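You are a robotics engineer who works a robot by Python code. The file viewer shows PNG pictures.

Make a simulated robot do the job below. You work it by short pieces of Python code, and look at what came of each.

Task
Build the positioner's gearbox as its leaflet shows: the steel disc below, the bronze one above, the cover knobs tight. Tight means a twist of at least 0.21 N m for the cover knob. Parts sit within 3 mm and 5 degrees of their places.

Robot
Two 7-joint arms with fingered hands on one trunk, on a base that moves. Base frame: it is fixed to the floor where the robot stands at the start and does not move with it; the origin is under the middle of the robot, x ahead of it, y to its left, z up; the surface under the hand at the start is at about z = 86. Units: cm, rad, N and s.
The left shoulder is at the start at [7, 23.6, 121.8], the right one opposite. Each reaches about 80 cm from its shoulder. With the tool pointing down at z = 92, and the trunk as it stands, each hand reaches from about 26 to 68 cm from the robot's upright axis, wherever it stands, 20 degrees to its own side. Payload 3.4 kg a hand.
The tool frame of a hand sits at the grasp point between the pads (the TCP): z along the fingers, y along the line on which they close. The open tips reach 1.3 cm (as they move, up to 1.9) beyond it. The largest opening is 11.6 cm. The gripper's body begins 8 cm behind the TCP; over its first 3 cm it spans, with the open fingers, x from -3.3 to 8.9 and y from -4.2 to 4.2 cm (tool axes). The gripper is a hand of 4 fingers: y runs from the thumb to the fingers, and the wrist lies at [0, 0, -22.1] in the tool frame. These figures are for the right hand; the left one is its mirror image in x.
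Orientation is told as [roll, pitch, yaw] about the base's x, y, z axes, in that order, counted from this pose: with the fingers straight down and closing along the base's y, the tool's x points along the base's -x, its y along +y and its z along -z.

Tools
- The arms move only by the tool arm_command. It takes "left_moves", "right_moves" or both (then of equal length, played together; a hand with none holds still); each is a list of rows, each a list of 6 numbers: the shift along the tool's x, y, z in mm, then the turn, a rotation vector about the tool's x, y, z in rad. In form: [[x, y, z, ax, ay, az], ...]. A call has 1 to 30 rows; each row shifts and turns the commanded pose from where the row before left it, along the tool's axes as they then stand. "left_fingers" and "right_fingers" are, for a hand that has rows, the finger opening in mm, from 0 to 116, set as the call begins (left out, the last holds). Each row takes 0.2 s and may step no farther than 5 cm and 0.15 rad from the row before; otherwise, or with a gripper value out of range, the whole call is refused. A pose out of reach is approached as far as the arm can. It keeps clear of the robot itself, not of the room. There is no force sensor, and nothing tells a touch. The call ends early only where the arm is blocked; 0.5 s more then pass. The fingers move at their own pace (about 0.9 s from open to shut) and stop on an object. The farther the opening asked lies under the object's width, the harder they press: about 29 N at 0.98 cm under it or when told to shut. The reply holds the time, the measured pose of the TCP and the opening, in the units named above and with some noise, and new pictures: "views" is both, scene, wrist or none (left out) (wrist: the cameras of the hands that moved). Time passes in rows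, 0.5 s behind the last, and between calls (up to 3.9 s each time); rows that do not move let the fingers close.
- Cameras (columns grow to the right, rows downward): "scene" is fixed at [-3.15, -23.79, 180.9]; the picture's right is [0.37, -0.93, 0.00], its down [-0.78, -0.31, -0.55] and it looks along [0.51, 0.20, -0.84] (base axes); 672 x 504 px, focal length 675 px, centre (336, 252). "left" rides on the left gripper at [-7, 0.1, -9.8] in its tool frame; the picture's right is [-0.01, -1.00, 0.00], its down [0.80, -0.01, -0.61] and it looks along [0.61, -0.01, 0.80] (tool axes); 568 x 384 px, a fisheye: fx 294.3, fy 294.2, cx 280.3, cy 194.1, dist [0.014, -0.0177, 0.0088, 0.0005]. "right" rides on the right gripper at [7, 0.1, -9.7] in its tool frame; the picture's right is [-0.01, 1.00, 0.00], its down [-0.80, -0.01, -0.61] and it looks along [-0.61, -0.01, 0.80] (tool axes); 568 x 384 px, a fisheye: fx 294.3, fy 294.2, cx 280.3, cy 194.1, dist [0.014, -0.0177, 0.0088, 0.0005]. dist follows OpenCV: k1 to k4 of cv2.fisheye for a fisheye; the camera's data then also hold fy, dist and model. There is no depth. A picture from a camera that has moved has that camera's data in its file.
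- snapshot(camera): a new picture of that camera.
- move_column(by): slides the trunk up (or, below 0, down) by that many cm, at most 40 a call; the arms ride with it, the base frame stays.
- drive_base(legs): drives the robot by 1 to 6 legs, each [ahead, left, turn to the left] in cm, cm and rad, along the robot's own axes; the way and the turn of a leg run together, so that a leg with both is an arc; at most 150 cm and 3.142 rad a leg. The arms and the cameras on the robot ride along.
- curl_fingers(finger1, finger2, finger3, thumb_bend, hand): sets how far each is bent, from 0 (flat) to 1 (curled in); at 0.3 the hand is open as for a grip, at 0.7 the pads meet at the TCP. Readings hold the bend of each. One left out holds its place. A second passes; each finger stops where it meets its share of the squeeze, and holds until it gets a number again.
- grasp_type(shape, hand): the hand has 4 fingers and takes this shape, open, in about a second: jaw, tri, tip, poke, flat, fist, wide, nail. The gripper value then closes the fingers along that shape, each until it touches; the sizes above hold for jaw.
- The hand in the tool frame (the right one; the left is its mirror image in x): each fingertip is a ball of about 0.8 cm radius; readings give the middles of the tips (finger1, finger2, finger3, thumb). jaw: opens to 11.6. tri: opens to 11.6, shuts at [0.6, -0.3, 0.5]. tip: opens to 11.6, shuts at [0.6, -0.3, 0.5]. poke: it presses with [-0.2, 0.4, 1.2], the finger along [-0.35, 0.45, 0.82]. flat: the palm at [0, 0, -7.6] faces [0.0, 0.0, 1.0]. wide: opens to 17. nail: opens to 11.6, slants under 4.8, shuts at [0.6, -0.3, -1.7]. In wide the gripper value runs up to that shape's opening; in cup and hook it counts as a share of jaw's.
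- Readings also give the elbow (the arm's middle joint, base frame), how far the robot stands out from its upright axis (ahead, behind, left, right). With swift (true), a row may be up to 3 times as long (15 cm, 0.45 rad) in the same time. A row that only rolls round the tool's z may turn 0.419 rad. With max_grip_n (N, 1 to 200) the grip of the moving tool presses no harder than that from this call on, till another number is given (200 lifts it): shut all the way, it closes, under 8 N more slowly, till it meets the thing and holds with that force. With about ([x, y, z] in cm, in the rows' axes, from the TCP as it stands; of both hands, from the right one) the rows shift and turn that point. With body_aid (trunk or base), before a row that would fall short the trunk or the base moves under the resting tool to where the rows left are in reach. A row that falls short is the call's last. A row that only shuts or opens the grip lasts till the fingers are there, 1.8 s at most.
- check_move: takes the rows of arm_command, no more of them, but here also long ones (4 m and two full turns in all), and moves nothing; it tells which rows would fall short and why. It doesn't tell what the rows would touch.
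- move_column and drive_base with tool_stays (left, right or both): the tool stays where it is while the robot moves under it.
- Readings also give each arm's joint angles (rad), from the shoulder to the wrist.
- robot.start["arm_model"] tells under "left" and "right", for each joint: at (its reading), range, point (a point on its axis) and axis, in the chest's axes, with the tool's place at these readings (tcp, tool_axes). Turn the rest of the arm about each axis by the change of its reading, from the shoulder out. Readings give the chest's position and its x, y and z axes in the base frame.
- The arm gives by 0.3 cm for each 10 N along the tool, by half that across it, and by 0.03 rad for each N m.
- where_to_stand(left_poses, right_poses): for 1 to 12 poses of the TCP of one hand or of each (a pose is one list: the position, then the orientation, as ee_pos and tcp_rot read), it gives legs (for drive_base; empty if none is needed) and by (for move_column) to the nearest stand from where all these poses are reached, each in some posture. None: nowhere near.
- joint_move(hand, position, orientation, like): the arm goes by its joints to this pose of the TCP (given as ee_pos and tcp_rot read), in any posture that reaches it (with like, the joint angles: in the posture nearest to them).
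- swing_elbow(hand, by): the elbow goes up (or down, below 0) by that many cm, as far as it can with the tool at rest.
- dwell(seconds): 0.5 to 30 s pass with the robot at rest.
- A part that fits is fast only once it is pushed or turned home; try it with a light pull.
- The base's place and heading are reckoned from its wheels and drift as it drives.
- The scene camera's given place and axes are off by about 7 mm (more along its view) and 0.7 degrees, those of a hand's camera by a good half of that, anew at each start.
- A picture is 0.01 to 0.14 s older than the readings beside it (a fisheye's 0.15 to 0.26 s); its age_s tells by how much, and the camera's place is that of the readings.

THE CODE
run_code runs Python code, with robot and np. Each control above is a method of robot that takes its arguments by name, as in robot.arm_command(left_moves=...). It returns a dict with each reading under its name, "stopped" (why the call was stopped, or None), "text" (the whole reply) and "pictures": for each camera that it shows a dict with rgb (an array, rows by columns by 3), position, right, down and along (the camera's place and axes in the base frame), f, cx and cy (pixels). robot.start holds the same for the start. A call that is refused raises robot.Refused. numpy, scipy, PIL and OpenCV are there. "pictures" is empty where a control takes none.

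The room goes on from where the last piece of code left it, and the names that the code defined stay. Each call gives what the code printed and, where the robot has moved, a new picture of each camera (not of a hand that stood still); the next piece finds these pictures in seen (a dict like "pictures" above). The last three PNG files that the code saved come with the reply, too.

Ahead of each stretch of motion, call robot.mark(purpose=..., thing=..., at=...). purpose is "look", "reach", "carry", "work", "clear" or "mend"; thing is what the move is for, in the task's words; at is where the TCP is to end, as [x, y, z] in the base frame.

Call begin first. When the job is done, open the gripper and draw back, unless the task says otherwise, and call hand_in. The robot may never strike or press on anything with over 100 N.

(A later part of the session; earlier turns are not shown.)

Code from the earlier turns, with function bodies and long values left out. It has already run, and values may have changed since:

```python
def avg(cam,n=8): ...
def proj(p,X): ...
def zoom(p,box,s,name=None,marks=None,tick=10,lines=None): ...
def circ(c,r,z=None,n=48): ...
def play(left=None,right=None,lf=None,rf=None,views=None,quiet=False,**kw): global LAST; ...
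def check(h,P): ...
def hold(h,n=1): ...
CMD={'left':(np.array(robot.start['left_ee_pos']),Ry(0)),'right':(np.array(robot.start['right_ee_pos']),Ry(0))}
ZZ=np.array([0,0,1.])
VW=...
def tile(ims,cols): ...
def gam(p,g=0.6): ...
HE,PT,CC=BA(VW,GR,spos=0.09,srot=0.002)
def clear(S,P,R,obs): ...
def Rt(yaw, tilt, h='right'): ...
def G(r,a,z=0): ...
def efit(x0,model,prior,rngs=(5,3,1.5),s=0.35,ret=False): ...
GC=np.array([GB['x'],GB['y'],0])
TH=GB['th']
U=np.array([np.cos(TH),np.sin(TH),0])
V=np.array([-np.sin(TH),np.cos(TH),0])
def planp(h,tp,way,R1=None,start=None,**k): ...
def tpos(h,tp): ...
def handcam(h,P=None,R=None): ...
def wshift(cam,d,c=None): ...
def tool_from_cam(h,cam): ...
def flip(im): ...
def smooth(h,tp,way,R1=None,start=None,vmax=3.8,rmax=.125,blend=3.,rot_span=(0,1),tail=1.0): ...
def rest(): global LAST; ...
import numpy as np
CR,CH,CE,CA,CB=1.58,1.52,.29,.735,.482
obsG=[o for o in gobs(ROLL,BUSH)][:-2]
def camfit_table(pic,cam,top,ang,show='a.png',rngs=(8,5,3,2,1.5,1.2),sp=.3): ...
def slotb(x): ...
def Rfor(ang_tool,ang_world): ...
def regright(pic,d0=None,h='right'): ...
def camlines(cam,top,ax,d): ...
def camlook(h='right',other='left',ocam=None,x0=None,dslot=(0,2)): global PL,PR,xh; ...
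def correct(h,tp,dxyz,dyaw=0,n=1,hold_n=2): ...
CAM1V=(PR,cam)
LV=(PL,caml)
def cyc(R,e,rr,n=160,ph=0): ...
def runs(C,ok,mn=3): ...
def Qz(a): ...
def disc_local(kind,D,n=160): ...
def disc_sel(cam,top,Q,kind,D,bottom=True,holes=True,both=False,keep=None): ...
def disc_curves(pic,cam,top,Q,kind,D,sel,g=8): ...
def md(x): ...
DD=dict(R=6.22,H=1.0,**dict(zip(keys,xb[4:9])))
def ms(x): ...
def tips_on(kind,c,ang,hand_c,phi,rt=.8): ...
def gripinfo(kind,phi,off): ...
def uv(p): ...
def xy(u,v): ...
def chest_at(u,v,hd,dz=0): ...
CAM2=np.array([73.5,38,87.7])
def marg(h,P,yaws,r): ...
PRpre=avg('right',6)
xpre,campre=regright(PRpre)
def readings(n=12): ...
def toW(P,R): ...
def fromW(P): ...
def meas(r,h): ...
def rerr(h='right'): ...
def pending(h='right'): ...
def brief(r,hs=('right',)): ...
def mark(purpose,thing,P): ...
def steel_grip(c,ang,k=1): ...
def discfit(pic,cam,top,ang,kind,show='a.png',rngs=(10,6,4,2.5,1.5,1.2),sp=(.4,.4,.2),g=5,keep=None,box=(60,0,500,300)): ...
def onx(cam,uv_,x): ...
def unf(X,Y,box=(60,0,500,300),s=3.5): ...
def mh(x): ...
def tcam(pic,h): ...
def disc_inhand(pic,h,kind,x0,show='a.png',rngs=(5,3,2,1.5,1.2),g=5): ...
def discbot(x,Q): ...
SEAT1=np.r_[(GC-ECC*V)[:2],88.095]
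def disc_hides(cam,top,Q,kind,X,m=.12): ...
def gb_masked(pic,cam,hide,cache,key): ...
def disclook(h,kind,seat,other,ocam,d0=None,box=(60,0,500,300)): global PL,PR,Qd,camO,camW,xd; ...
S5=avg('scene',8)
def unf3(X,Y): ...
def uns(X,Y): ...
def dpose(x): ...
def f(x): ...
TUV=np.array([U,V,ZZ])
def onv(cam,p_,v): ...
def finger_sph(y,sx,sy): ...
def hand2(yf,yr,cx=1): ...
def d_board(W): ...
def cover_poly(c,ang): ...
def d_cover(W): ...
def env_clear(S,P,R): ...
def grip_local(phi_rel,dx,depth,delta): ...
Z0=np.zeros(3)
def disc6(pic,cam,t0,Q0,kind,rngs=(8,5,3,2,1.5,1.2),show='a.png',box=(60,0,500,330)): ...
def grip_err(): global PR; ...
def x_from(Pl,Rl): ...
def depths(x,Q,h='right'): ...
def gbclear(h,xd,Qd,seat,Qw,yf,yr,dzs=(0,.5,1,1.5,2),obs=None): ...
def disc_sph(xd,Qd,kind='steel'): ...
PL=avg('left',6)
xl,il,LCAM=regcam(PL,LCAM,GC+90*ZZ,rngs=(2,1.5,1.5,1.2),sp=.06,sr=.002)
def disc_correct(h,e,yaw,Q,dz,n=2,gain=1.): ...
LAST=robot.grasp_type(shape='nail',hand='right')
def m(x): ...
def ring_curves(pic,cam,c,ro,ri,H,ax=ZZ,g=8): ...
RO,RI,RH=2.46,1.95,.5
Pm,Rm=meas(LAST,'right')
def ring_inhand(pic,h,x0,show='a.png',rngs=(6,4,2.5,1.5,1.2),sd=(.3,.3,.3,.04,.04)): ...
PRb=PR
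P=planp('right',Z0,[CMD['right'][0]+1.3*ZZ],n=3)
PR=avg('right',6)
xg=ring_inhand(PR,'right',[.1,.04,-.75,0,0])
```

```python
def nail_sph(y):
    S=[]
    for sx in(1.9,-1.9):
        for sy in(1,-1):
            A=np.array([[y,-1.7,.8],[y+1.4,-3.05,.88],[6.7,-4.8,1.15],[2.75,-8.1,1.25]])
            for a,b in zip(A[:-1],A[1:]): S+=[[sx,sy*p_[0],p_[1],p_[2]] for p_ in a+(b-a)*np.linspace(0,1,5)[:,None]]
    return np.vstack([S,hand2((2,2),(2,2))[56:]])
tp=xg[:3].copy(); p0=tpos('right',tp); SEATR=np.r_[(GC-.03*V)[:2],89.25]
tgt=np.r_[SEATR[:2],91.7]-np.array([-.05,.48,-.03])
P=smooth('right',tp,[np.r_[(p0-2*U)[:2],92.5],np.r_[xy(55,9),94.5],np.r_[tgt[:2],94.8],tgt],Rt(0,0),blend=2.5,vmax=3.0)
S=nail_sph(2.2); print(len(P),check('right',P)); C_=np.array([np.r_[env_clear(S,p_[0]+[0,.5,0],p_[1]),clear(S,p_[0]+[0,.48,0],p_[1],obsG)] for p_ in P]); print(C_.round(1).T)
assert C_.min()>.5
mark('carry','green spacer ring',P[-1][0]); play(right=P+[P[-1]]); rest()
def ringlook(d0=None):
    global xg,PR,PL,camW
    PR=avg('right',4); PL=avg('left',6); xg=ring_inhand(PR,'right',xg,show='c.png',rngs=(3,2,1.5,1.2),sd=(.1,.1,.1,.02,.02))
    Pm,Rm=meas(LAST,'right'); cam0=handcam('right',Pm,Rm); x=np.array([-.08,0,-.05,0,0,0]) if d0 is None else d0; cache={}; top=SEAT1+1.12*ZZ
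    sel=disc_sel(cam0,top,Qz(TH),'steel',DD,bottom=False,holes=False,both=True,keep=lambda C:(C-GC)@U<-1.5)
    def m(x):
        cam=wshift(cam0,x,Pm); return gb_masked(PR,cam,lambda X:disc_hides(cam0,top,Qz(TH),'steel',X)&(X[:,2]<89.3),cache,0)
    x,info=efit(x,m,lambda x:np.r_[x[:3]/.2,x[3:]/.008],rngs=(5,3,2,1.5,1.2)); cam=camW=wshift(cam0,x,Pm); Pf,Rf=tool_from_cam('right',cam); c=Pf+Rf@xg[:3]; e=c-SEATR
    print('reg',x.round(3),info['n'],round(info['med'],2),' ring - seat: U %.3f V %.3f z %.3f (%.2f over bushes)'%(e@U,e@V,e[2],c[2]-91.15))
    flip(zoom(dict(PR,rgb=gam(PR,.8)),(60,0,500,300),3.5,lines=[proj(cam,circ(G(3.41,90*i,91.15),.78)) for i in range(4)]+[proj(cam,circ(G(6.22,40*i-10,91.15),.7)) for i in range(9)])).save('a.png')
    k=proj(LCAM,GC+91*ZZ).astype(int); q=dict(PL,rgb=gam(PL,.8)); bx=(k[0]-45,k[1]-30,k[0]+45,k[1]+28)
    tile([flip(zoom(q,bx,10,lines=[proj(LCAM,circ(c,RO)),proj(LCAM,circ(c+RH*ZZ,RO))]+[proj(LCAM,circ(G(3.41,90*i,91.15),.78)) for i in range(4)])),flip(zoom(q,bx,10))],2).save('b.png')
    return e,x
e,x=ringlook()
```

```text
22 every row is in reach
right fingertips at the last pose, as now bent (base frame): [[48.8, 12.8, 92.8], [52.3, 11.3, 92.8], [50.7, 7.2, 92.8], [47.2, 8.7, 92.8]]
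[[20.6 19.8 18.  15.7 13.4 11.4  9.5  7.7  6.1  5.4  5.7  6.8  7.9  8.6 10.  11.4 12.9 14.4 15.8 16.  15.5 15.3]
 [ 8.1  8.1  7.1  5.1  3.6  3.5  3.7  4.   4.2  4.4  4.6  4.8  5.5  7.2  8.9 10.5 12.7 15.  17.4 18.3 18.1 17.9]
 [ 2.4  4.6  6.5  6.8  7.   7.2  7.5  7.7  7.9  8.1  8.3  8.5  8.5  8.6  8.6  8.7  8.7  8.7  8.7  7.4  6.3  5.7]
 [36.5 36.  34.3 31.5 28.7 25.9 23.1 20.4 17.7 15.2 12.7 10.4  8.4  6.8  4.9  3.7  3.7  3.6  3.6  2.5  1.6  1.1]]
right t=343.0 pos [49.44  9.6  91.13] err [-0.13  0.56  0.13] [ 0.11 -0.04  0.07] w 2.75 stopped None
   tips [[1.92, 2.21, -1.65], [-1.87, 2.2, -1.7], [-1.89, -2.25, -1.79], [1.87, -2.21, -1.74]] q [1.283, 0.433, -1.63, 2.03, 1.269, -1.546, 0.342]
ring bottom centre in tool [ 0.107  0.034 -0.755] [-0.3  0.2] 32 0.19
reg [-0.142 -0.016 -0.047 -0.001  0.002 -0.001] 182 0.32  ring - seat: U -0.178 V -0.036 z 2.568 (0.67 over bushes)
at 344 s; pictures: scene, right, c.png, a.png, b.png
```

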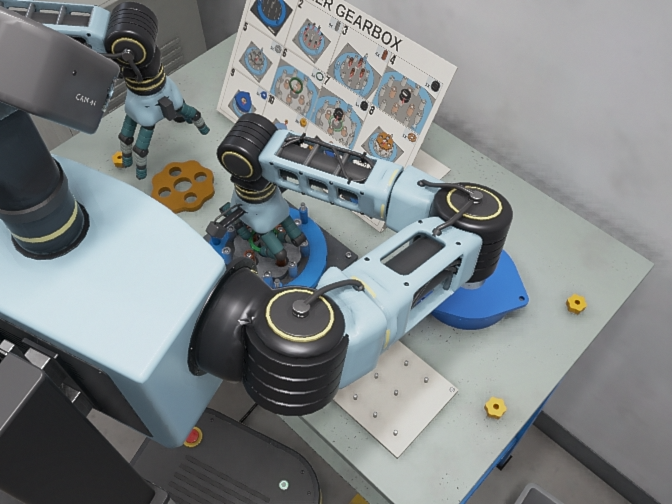

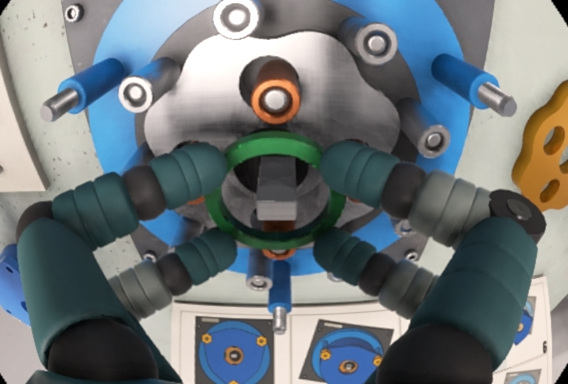

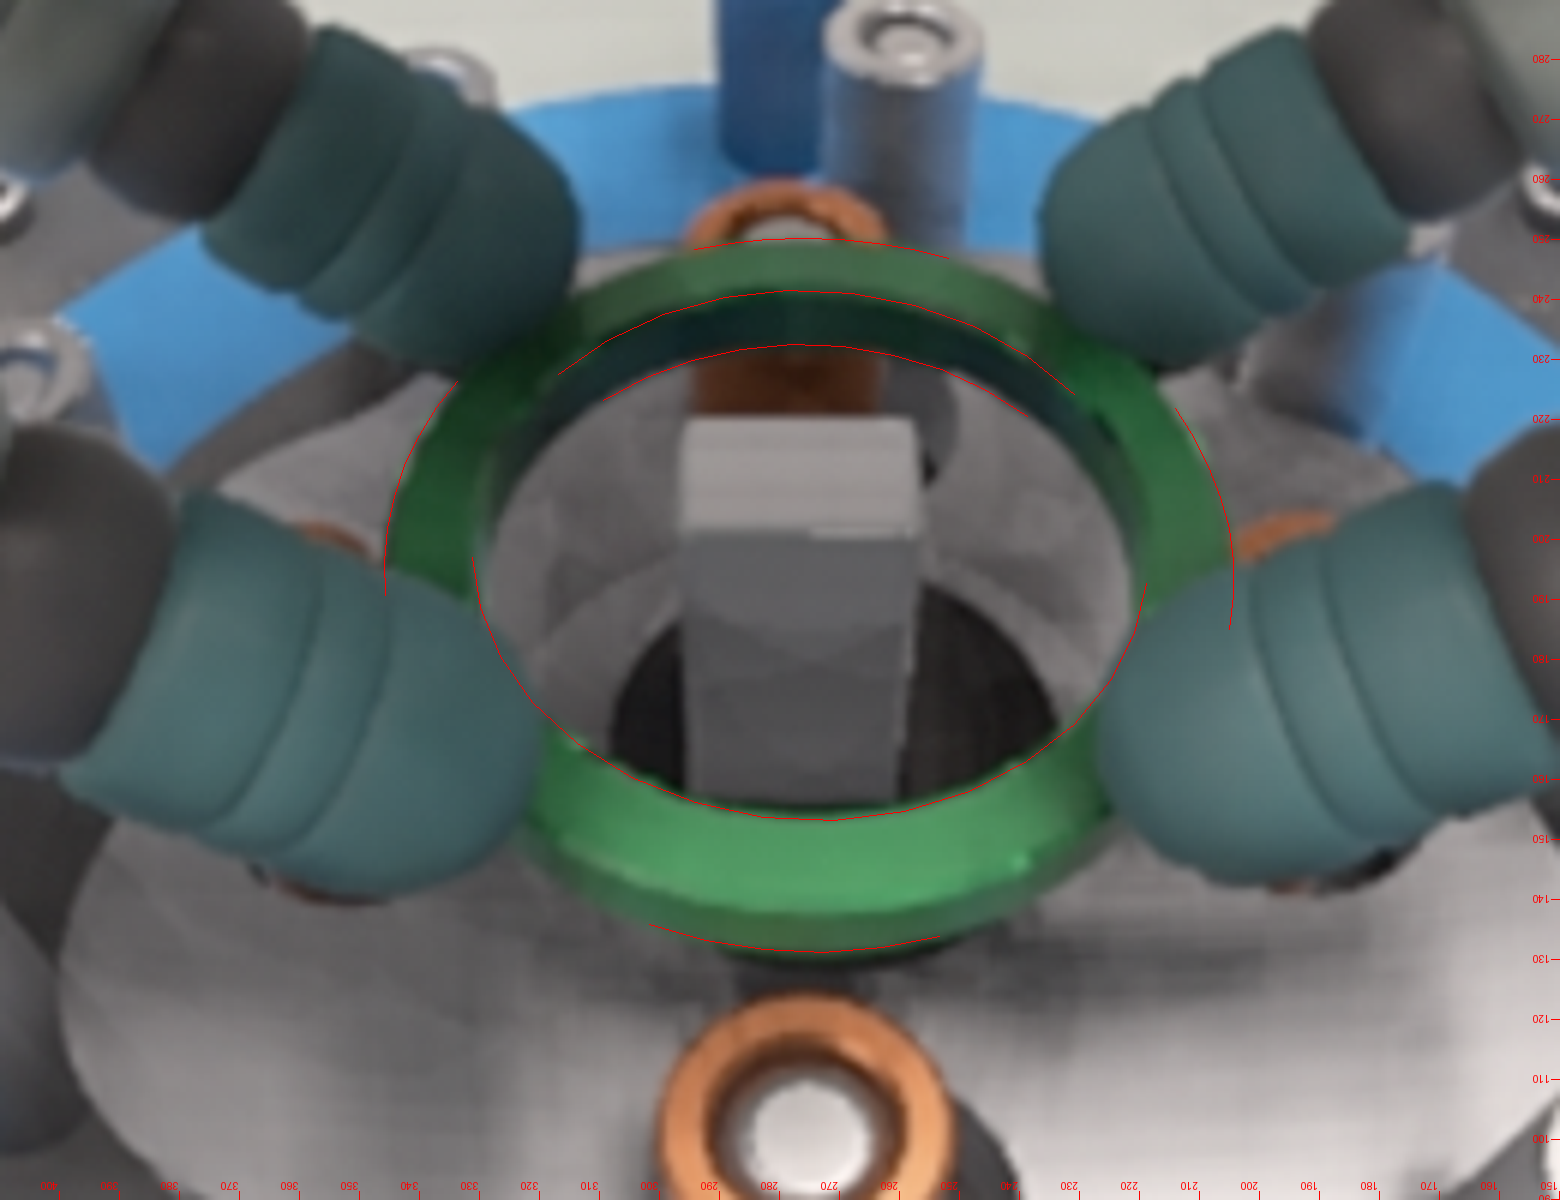

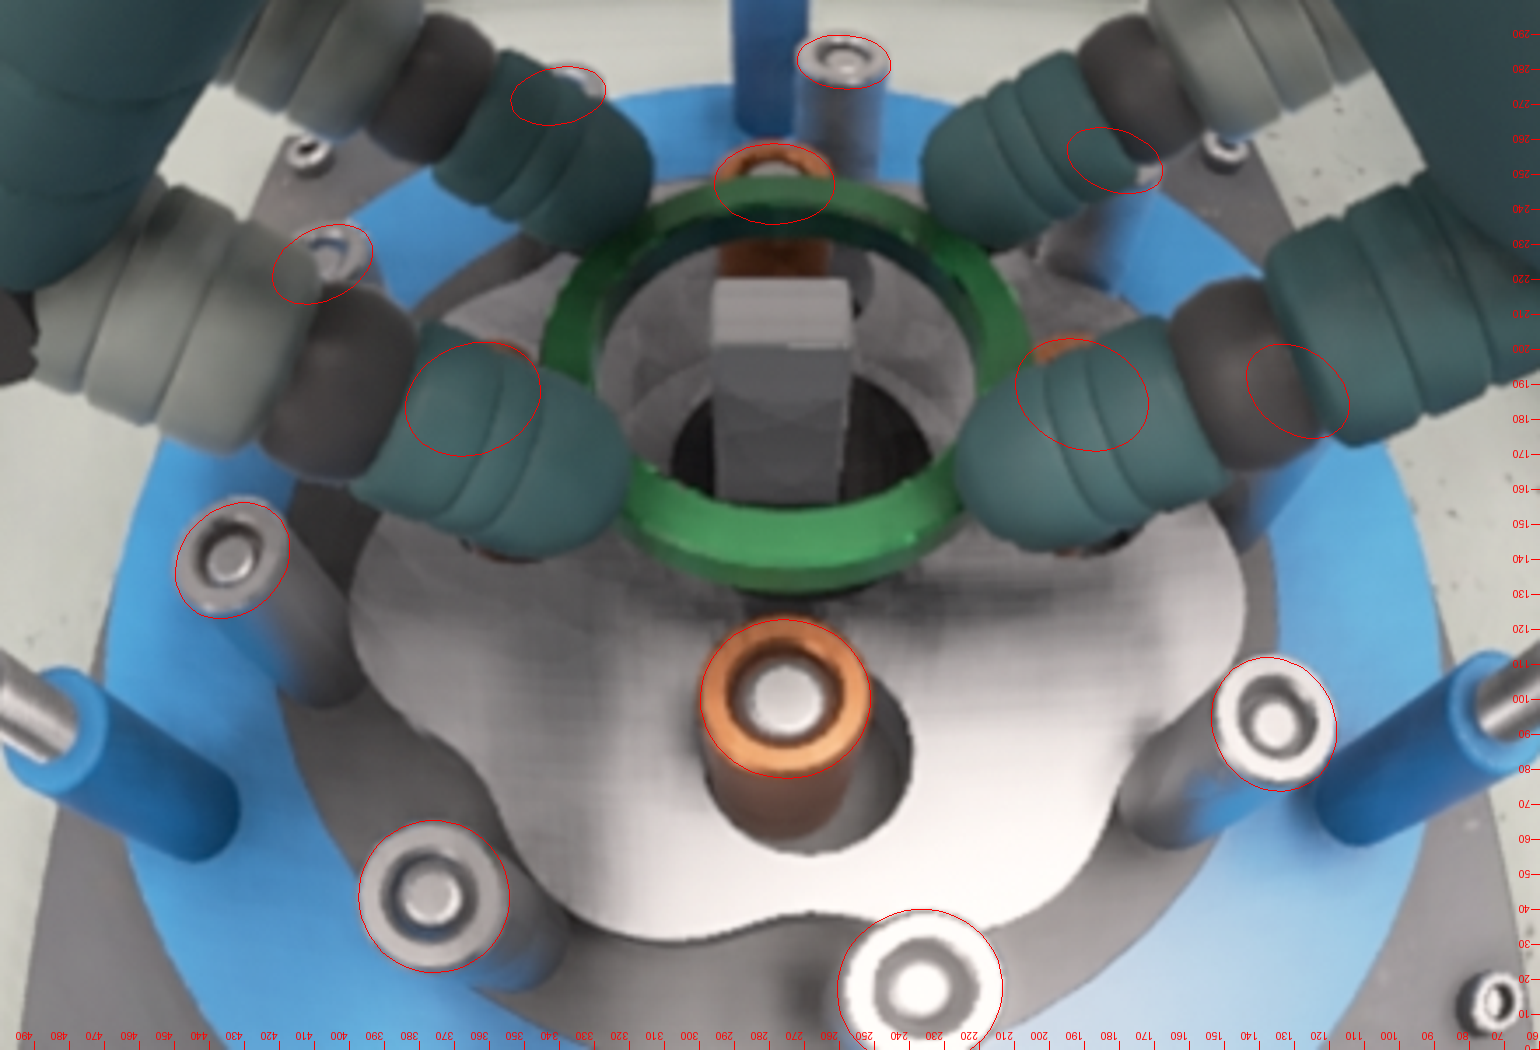

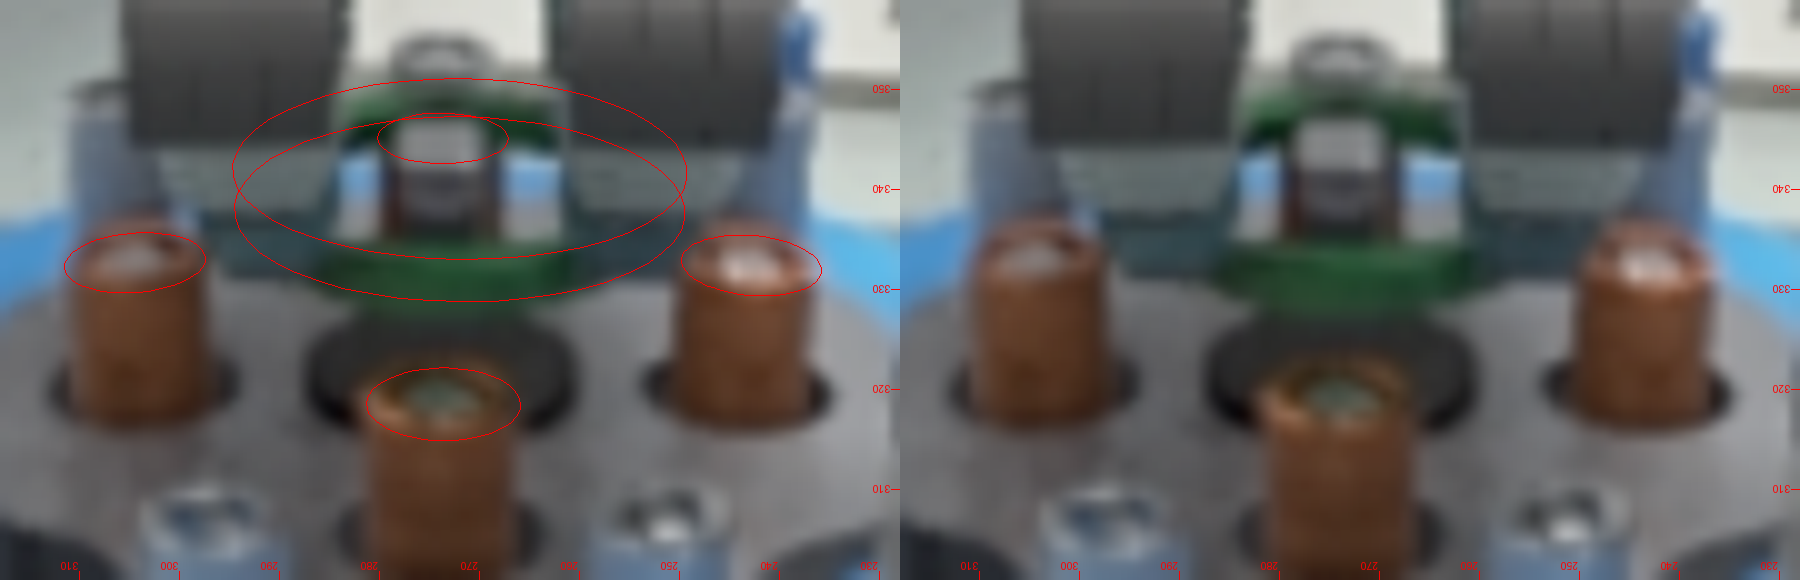

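```python
RO,RI,RH=2.50,1.97,.5; xg=np.array([0,.03,-.61,0,0]); tp=xg[:3].copy()
p1=tpos('right',tp)+.08*U+.01*V
P=planp('right',tp,[p1-.2*ZZ],n=1); P+=planp('right',tp,[p1-1.1*ZZ],n=3,ease=False,start=P[-1]); play(right=P+[P[-1]],quiet=True); rest(); print(rerr().round(2))
e,x=ringlook(x)
```

```text
[-0.12  0.53 -0.05]
ring bottom centre in tool [-0.016  0.041 -0.591] [-0.2 -0.2] 35 0.19
reg [-0.09  -0.084  0.156  0.     0.001 -0.001] 183 0.29  ring - seat: U 0.074 V -0.072 z 1.347 (-0.55 over bushes)
at 345 s; pictures: scene, right, c.png, a.png, b.png
```

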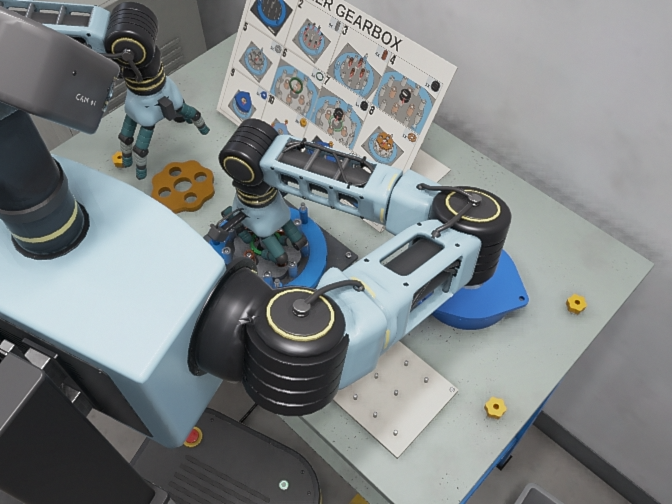

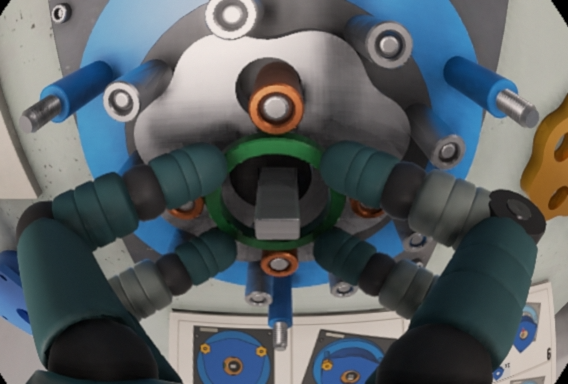

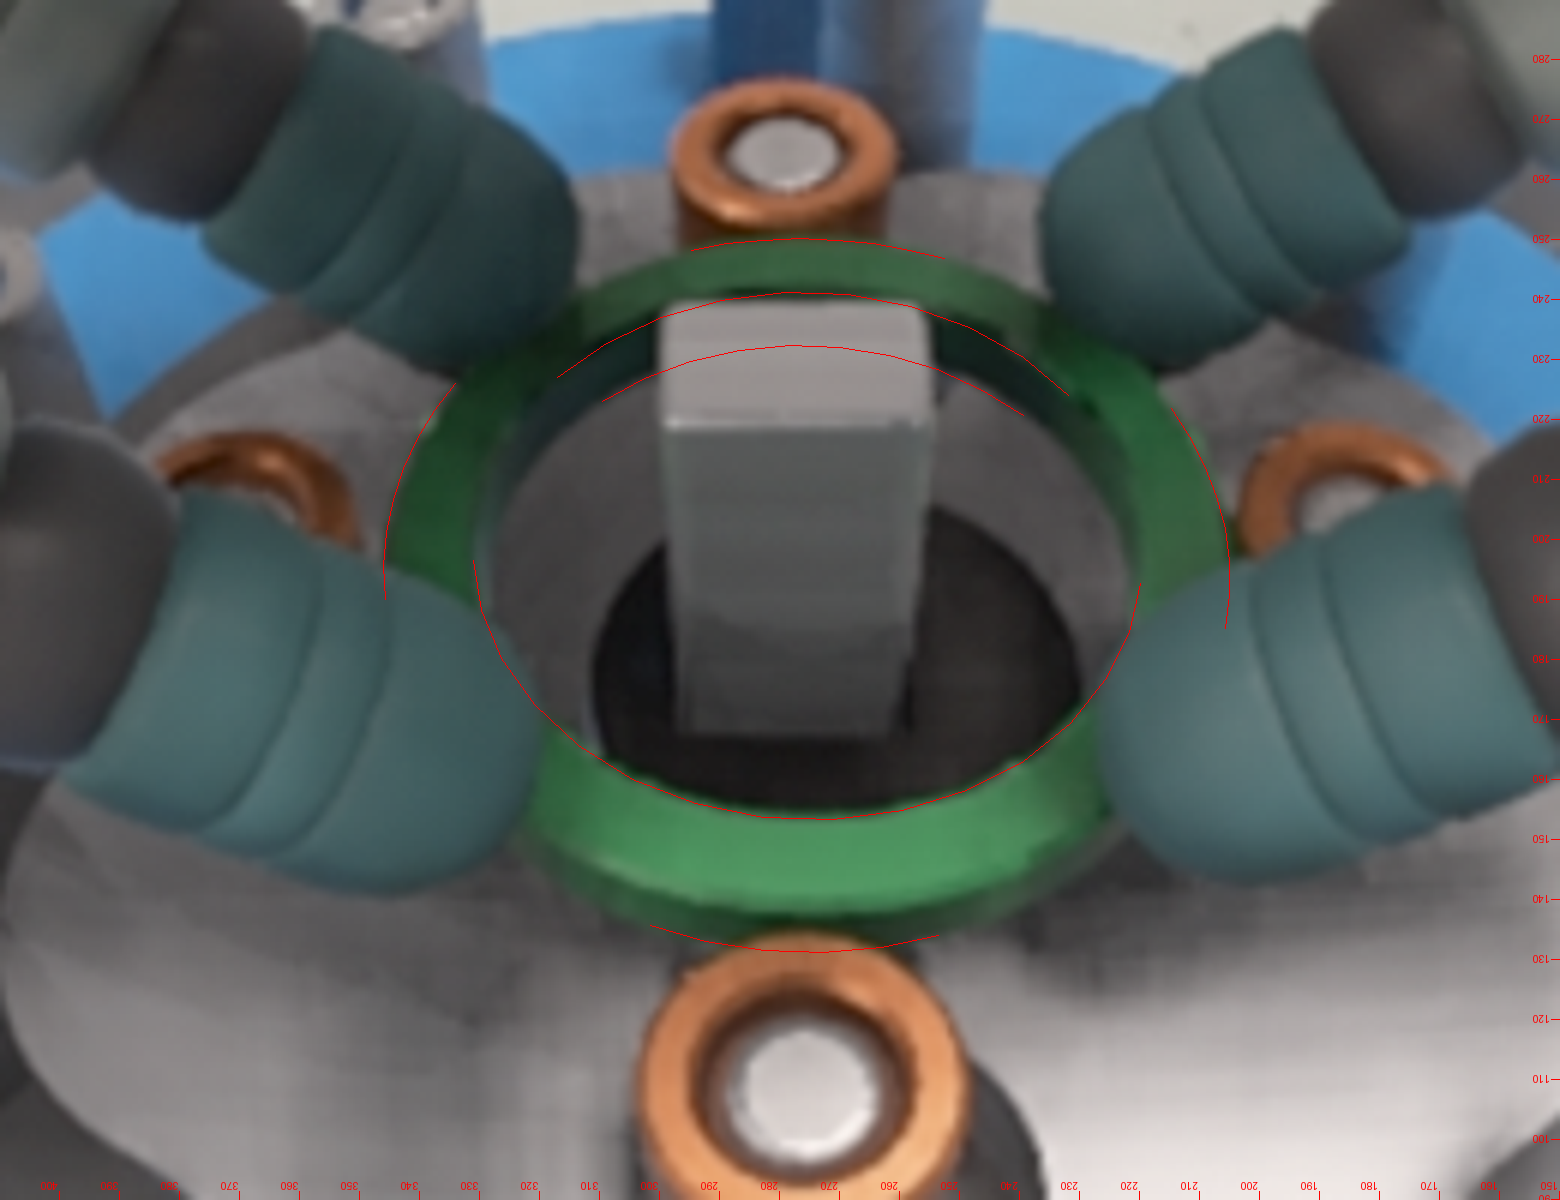

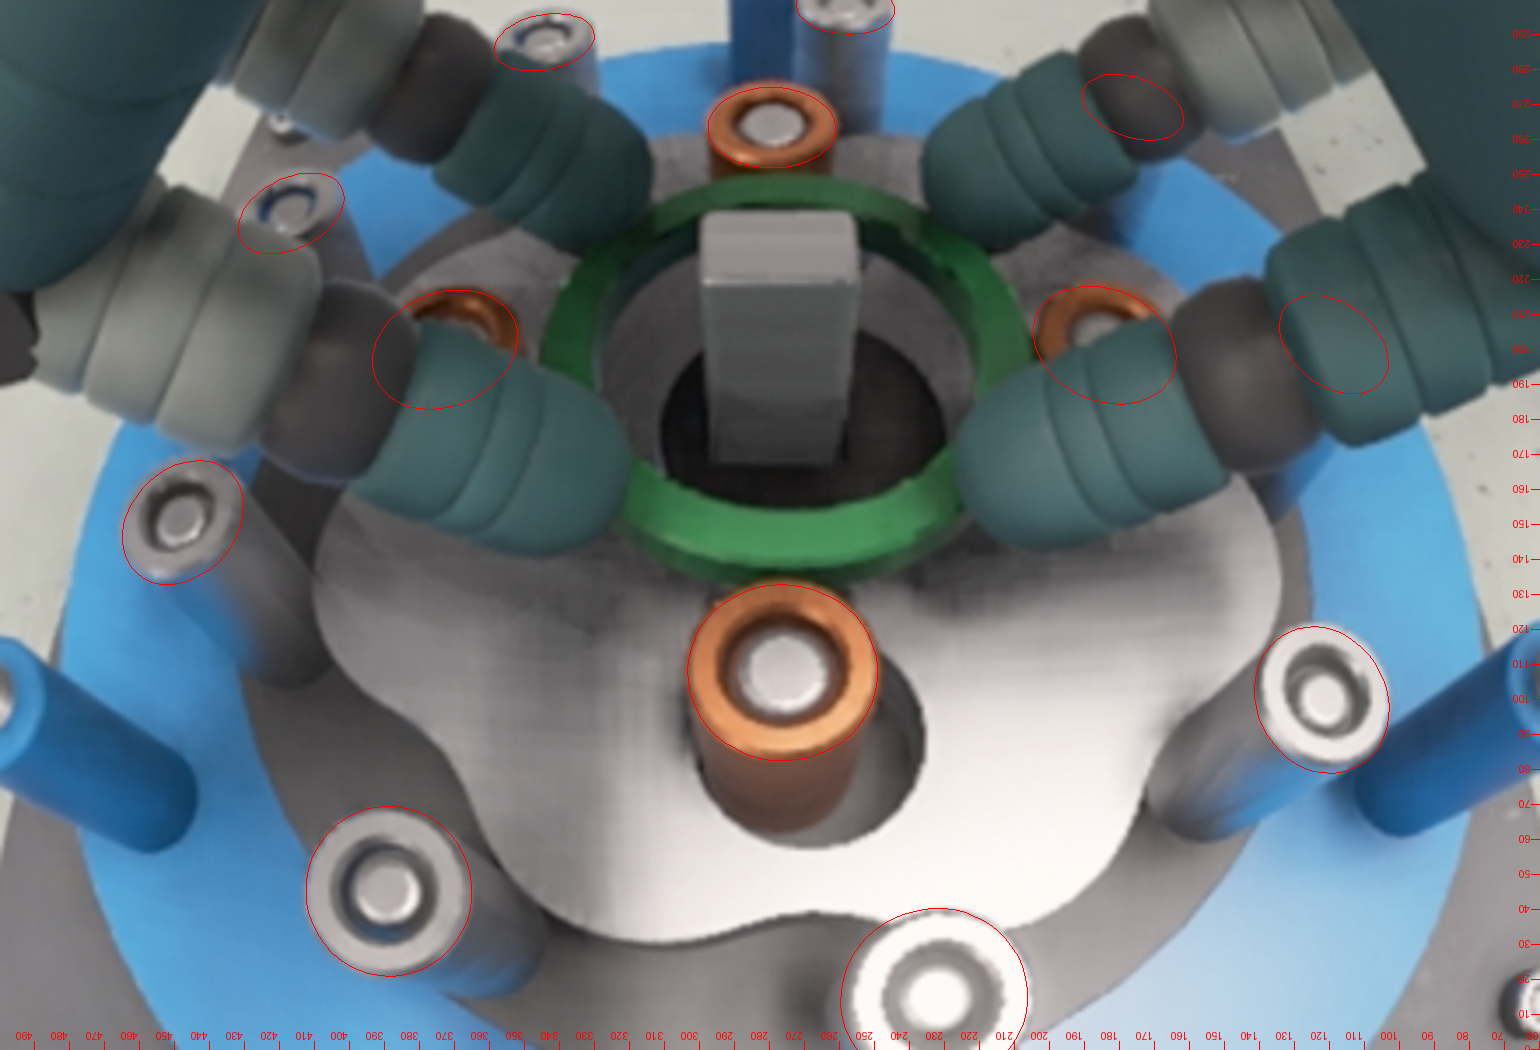

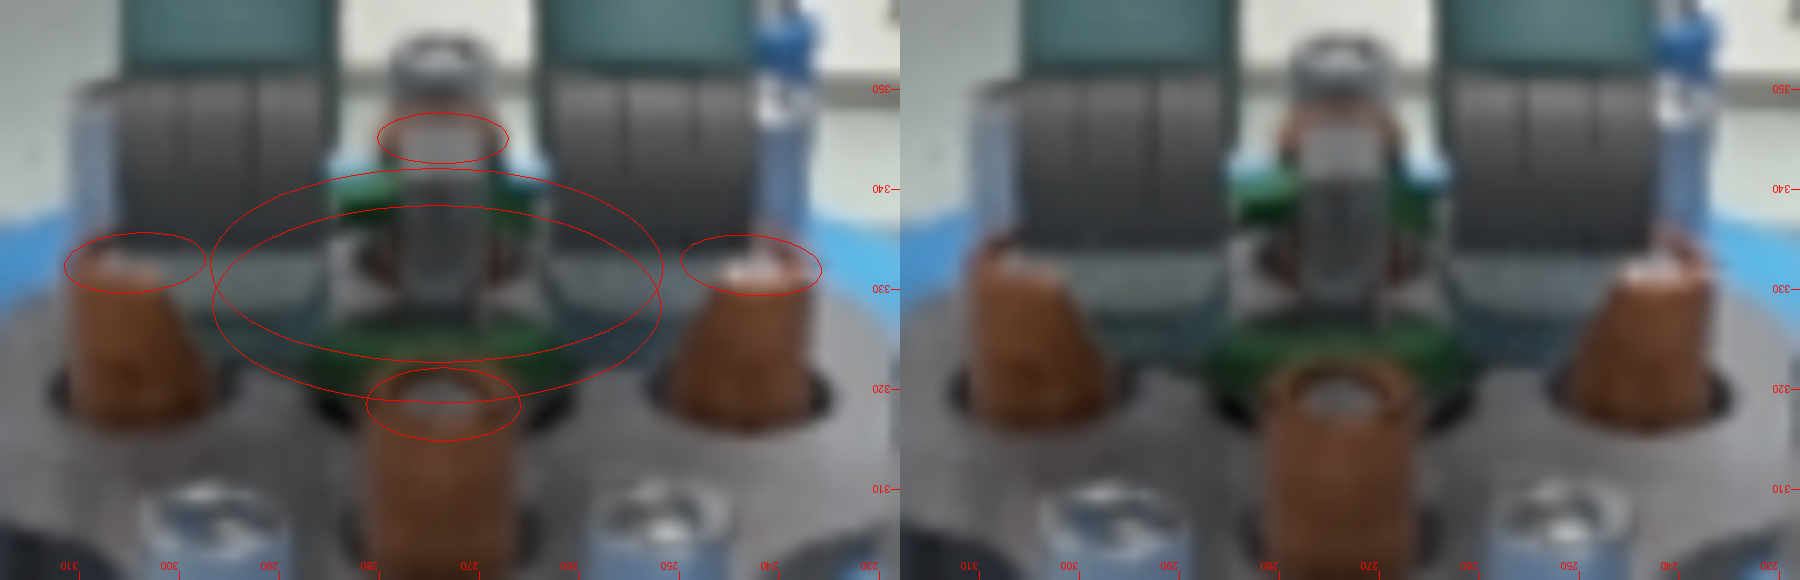

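```python
tp=xg[:3].copy(); P=planp('right',tp,[tpos('right',tp)-.04*U+.03*V-1.14*ZZ],n=4); mark('carry','green spacer ring',P[-1][0])
play(right=P+[P[-1]],quiet=True); mark('clear','green spacer ring',P[-1][0]); play(right=hold('right',2),rf=38); rest()
xg[2]+=.2; e,x=ringlook(x)
```

```text
right t=348.3 pos [49.71  9.55 88.76] err [ 0.09  0.48 -0.  ] [ 0.11 -0.04  0.07] w 3.82 stopped None
   tips [[1.95, 2.61, -1.62], [-1.86, 2.58, -1.51], [-1.94, -2.61, -1.62], [1.93, -2.6, -1.61]] q [1.264, 0.429, -1.677, 1.993, 1.23, -1.494, 0.326]
ring bottom centre in tool [-0.038 -0.033 -0.333] [0.7 1.3] 25 0.28
reg [-0.129 -0.045  0.009  0.001  0.002  0.001] 186 0.28  ring - seat: U 0.272 V -0.074 z -0.139 (-2.04 over bushes)
at 349 s; pictures: scene, right, c.png, a.png, b.png
```

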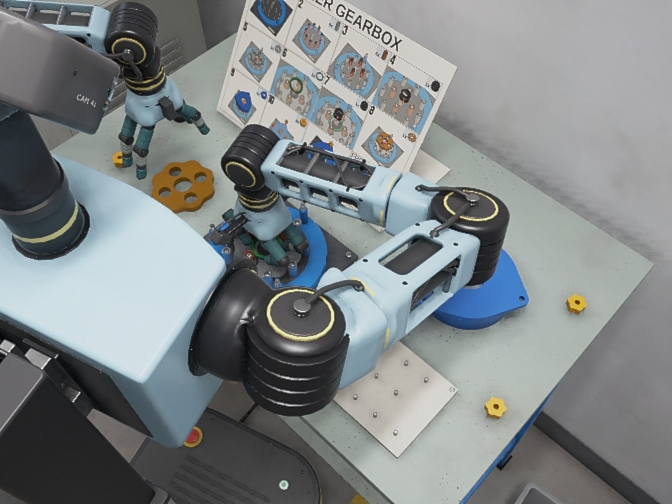

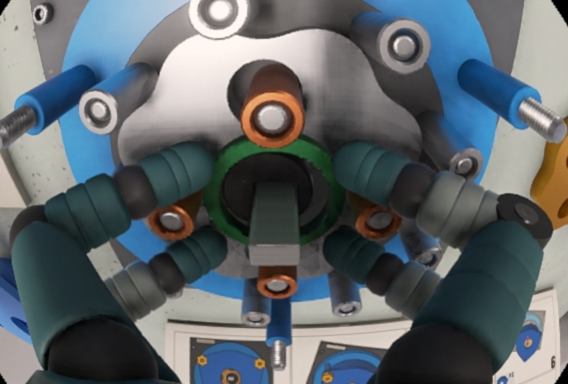

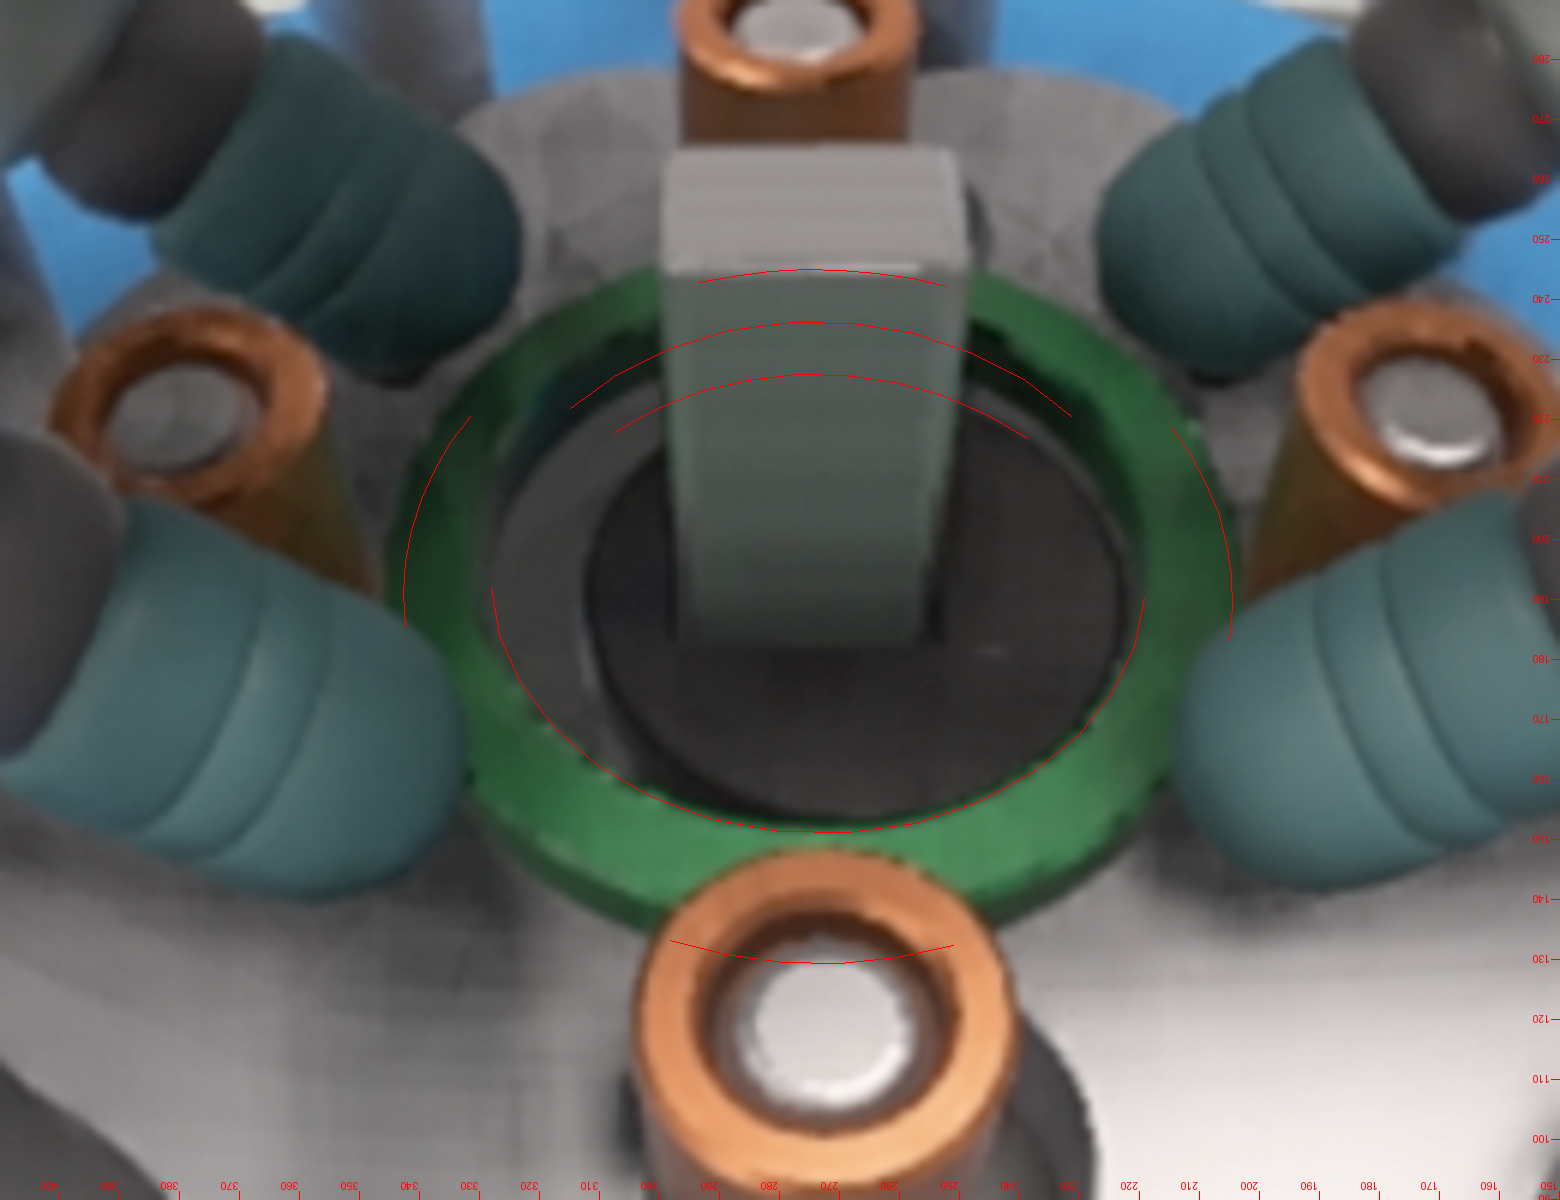

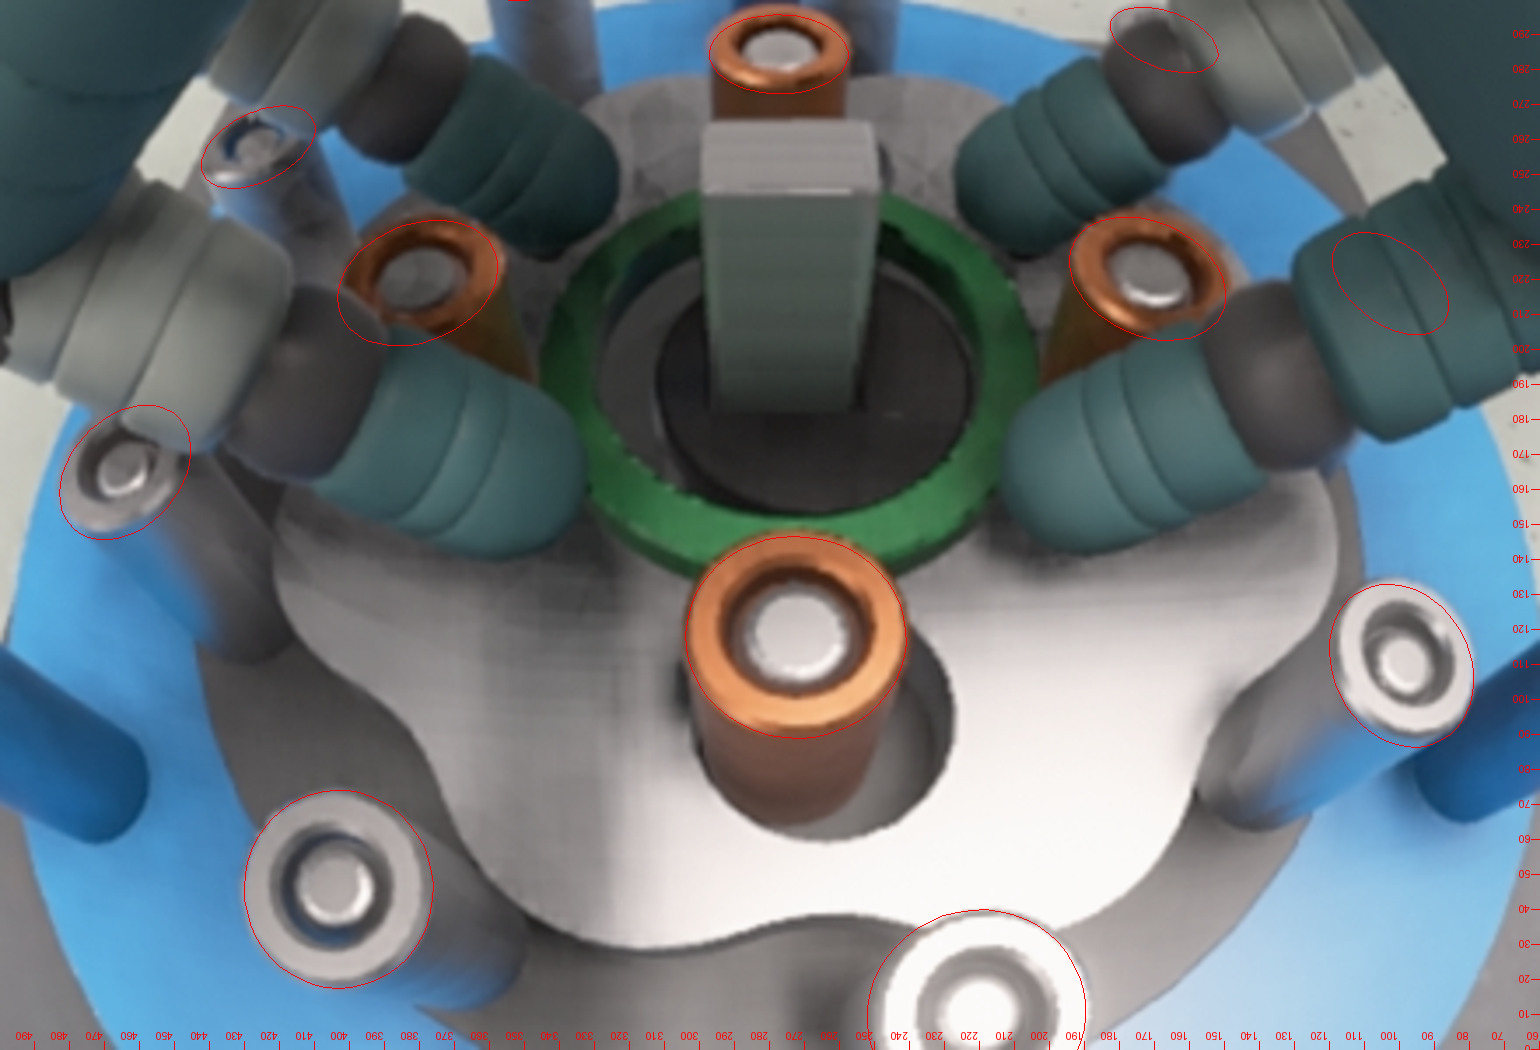

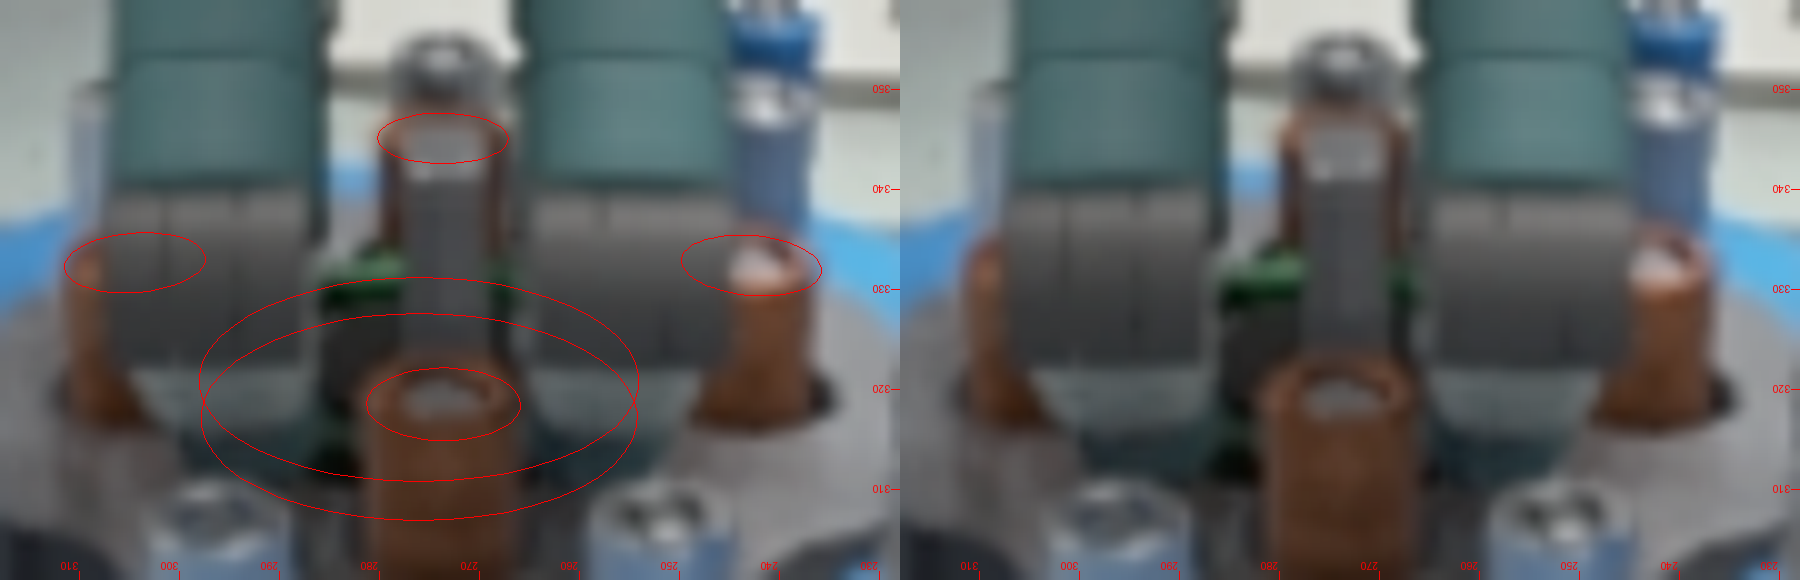

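```python
ims=[]; c2=CAM2.copy(); V2=[]
for nm,p,cm in [(i,VW[i]['p'],CC[i]) for i in range(7)]+[('LV',LV[0],LV[1]),('S',S5,CC[0]),('cam1',CAM1V[0],CAM1V[1]),('pre',PRpre,campre)]:
    q=dict(cm); q['rgb']=gam(p,.5); w=c2-cm['position']; d=np.linalg.norm(w)
    if w@cm['along']<=0: continue
    u_=proj(cm,c2)
    if not(5<u_[0]<p['rgb'].shape[1]-5 and 5<u_[1]<p['rgb'].shape[0]-5): continue
    h=int(3.5*cm['f']/d)+2; print(nm,u_.round(0),round(d,1),(TUV@cm['position']).round(0))
    ims.append(zoom(q,(max(0,int(u_[0]-h)),max(0,int(u_[1]-h)),int(u_[0]+h),int(u_[1]+h)),450/(2*h),marks=None,lines=[proj(cm,circ(c2,CR)),proj(cm,np.array([c2,c2+2.5*U]))]))
tile(ims,4).save('a.png')
```

```text
0 [182. 111.] 134.5 [  6. -23. 180.]
2 [542. 221.] 87.0 [ 42. -13. 128.]
3 [155.  48.] 46.0 [ 59.  46. 130.]
4 [560. 169.] 78.2 [ 30.   0. 127.]
S [182. 111.] 134.5 [  6. -23. 180.]
pre [560. 206.] 44.1 [ 35.  28. 107.]
at 349 s; pictures: a.png
```

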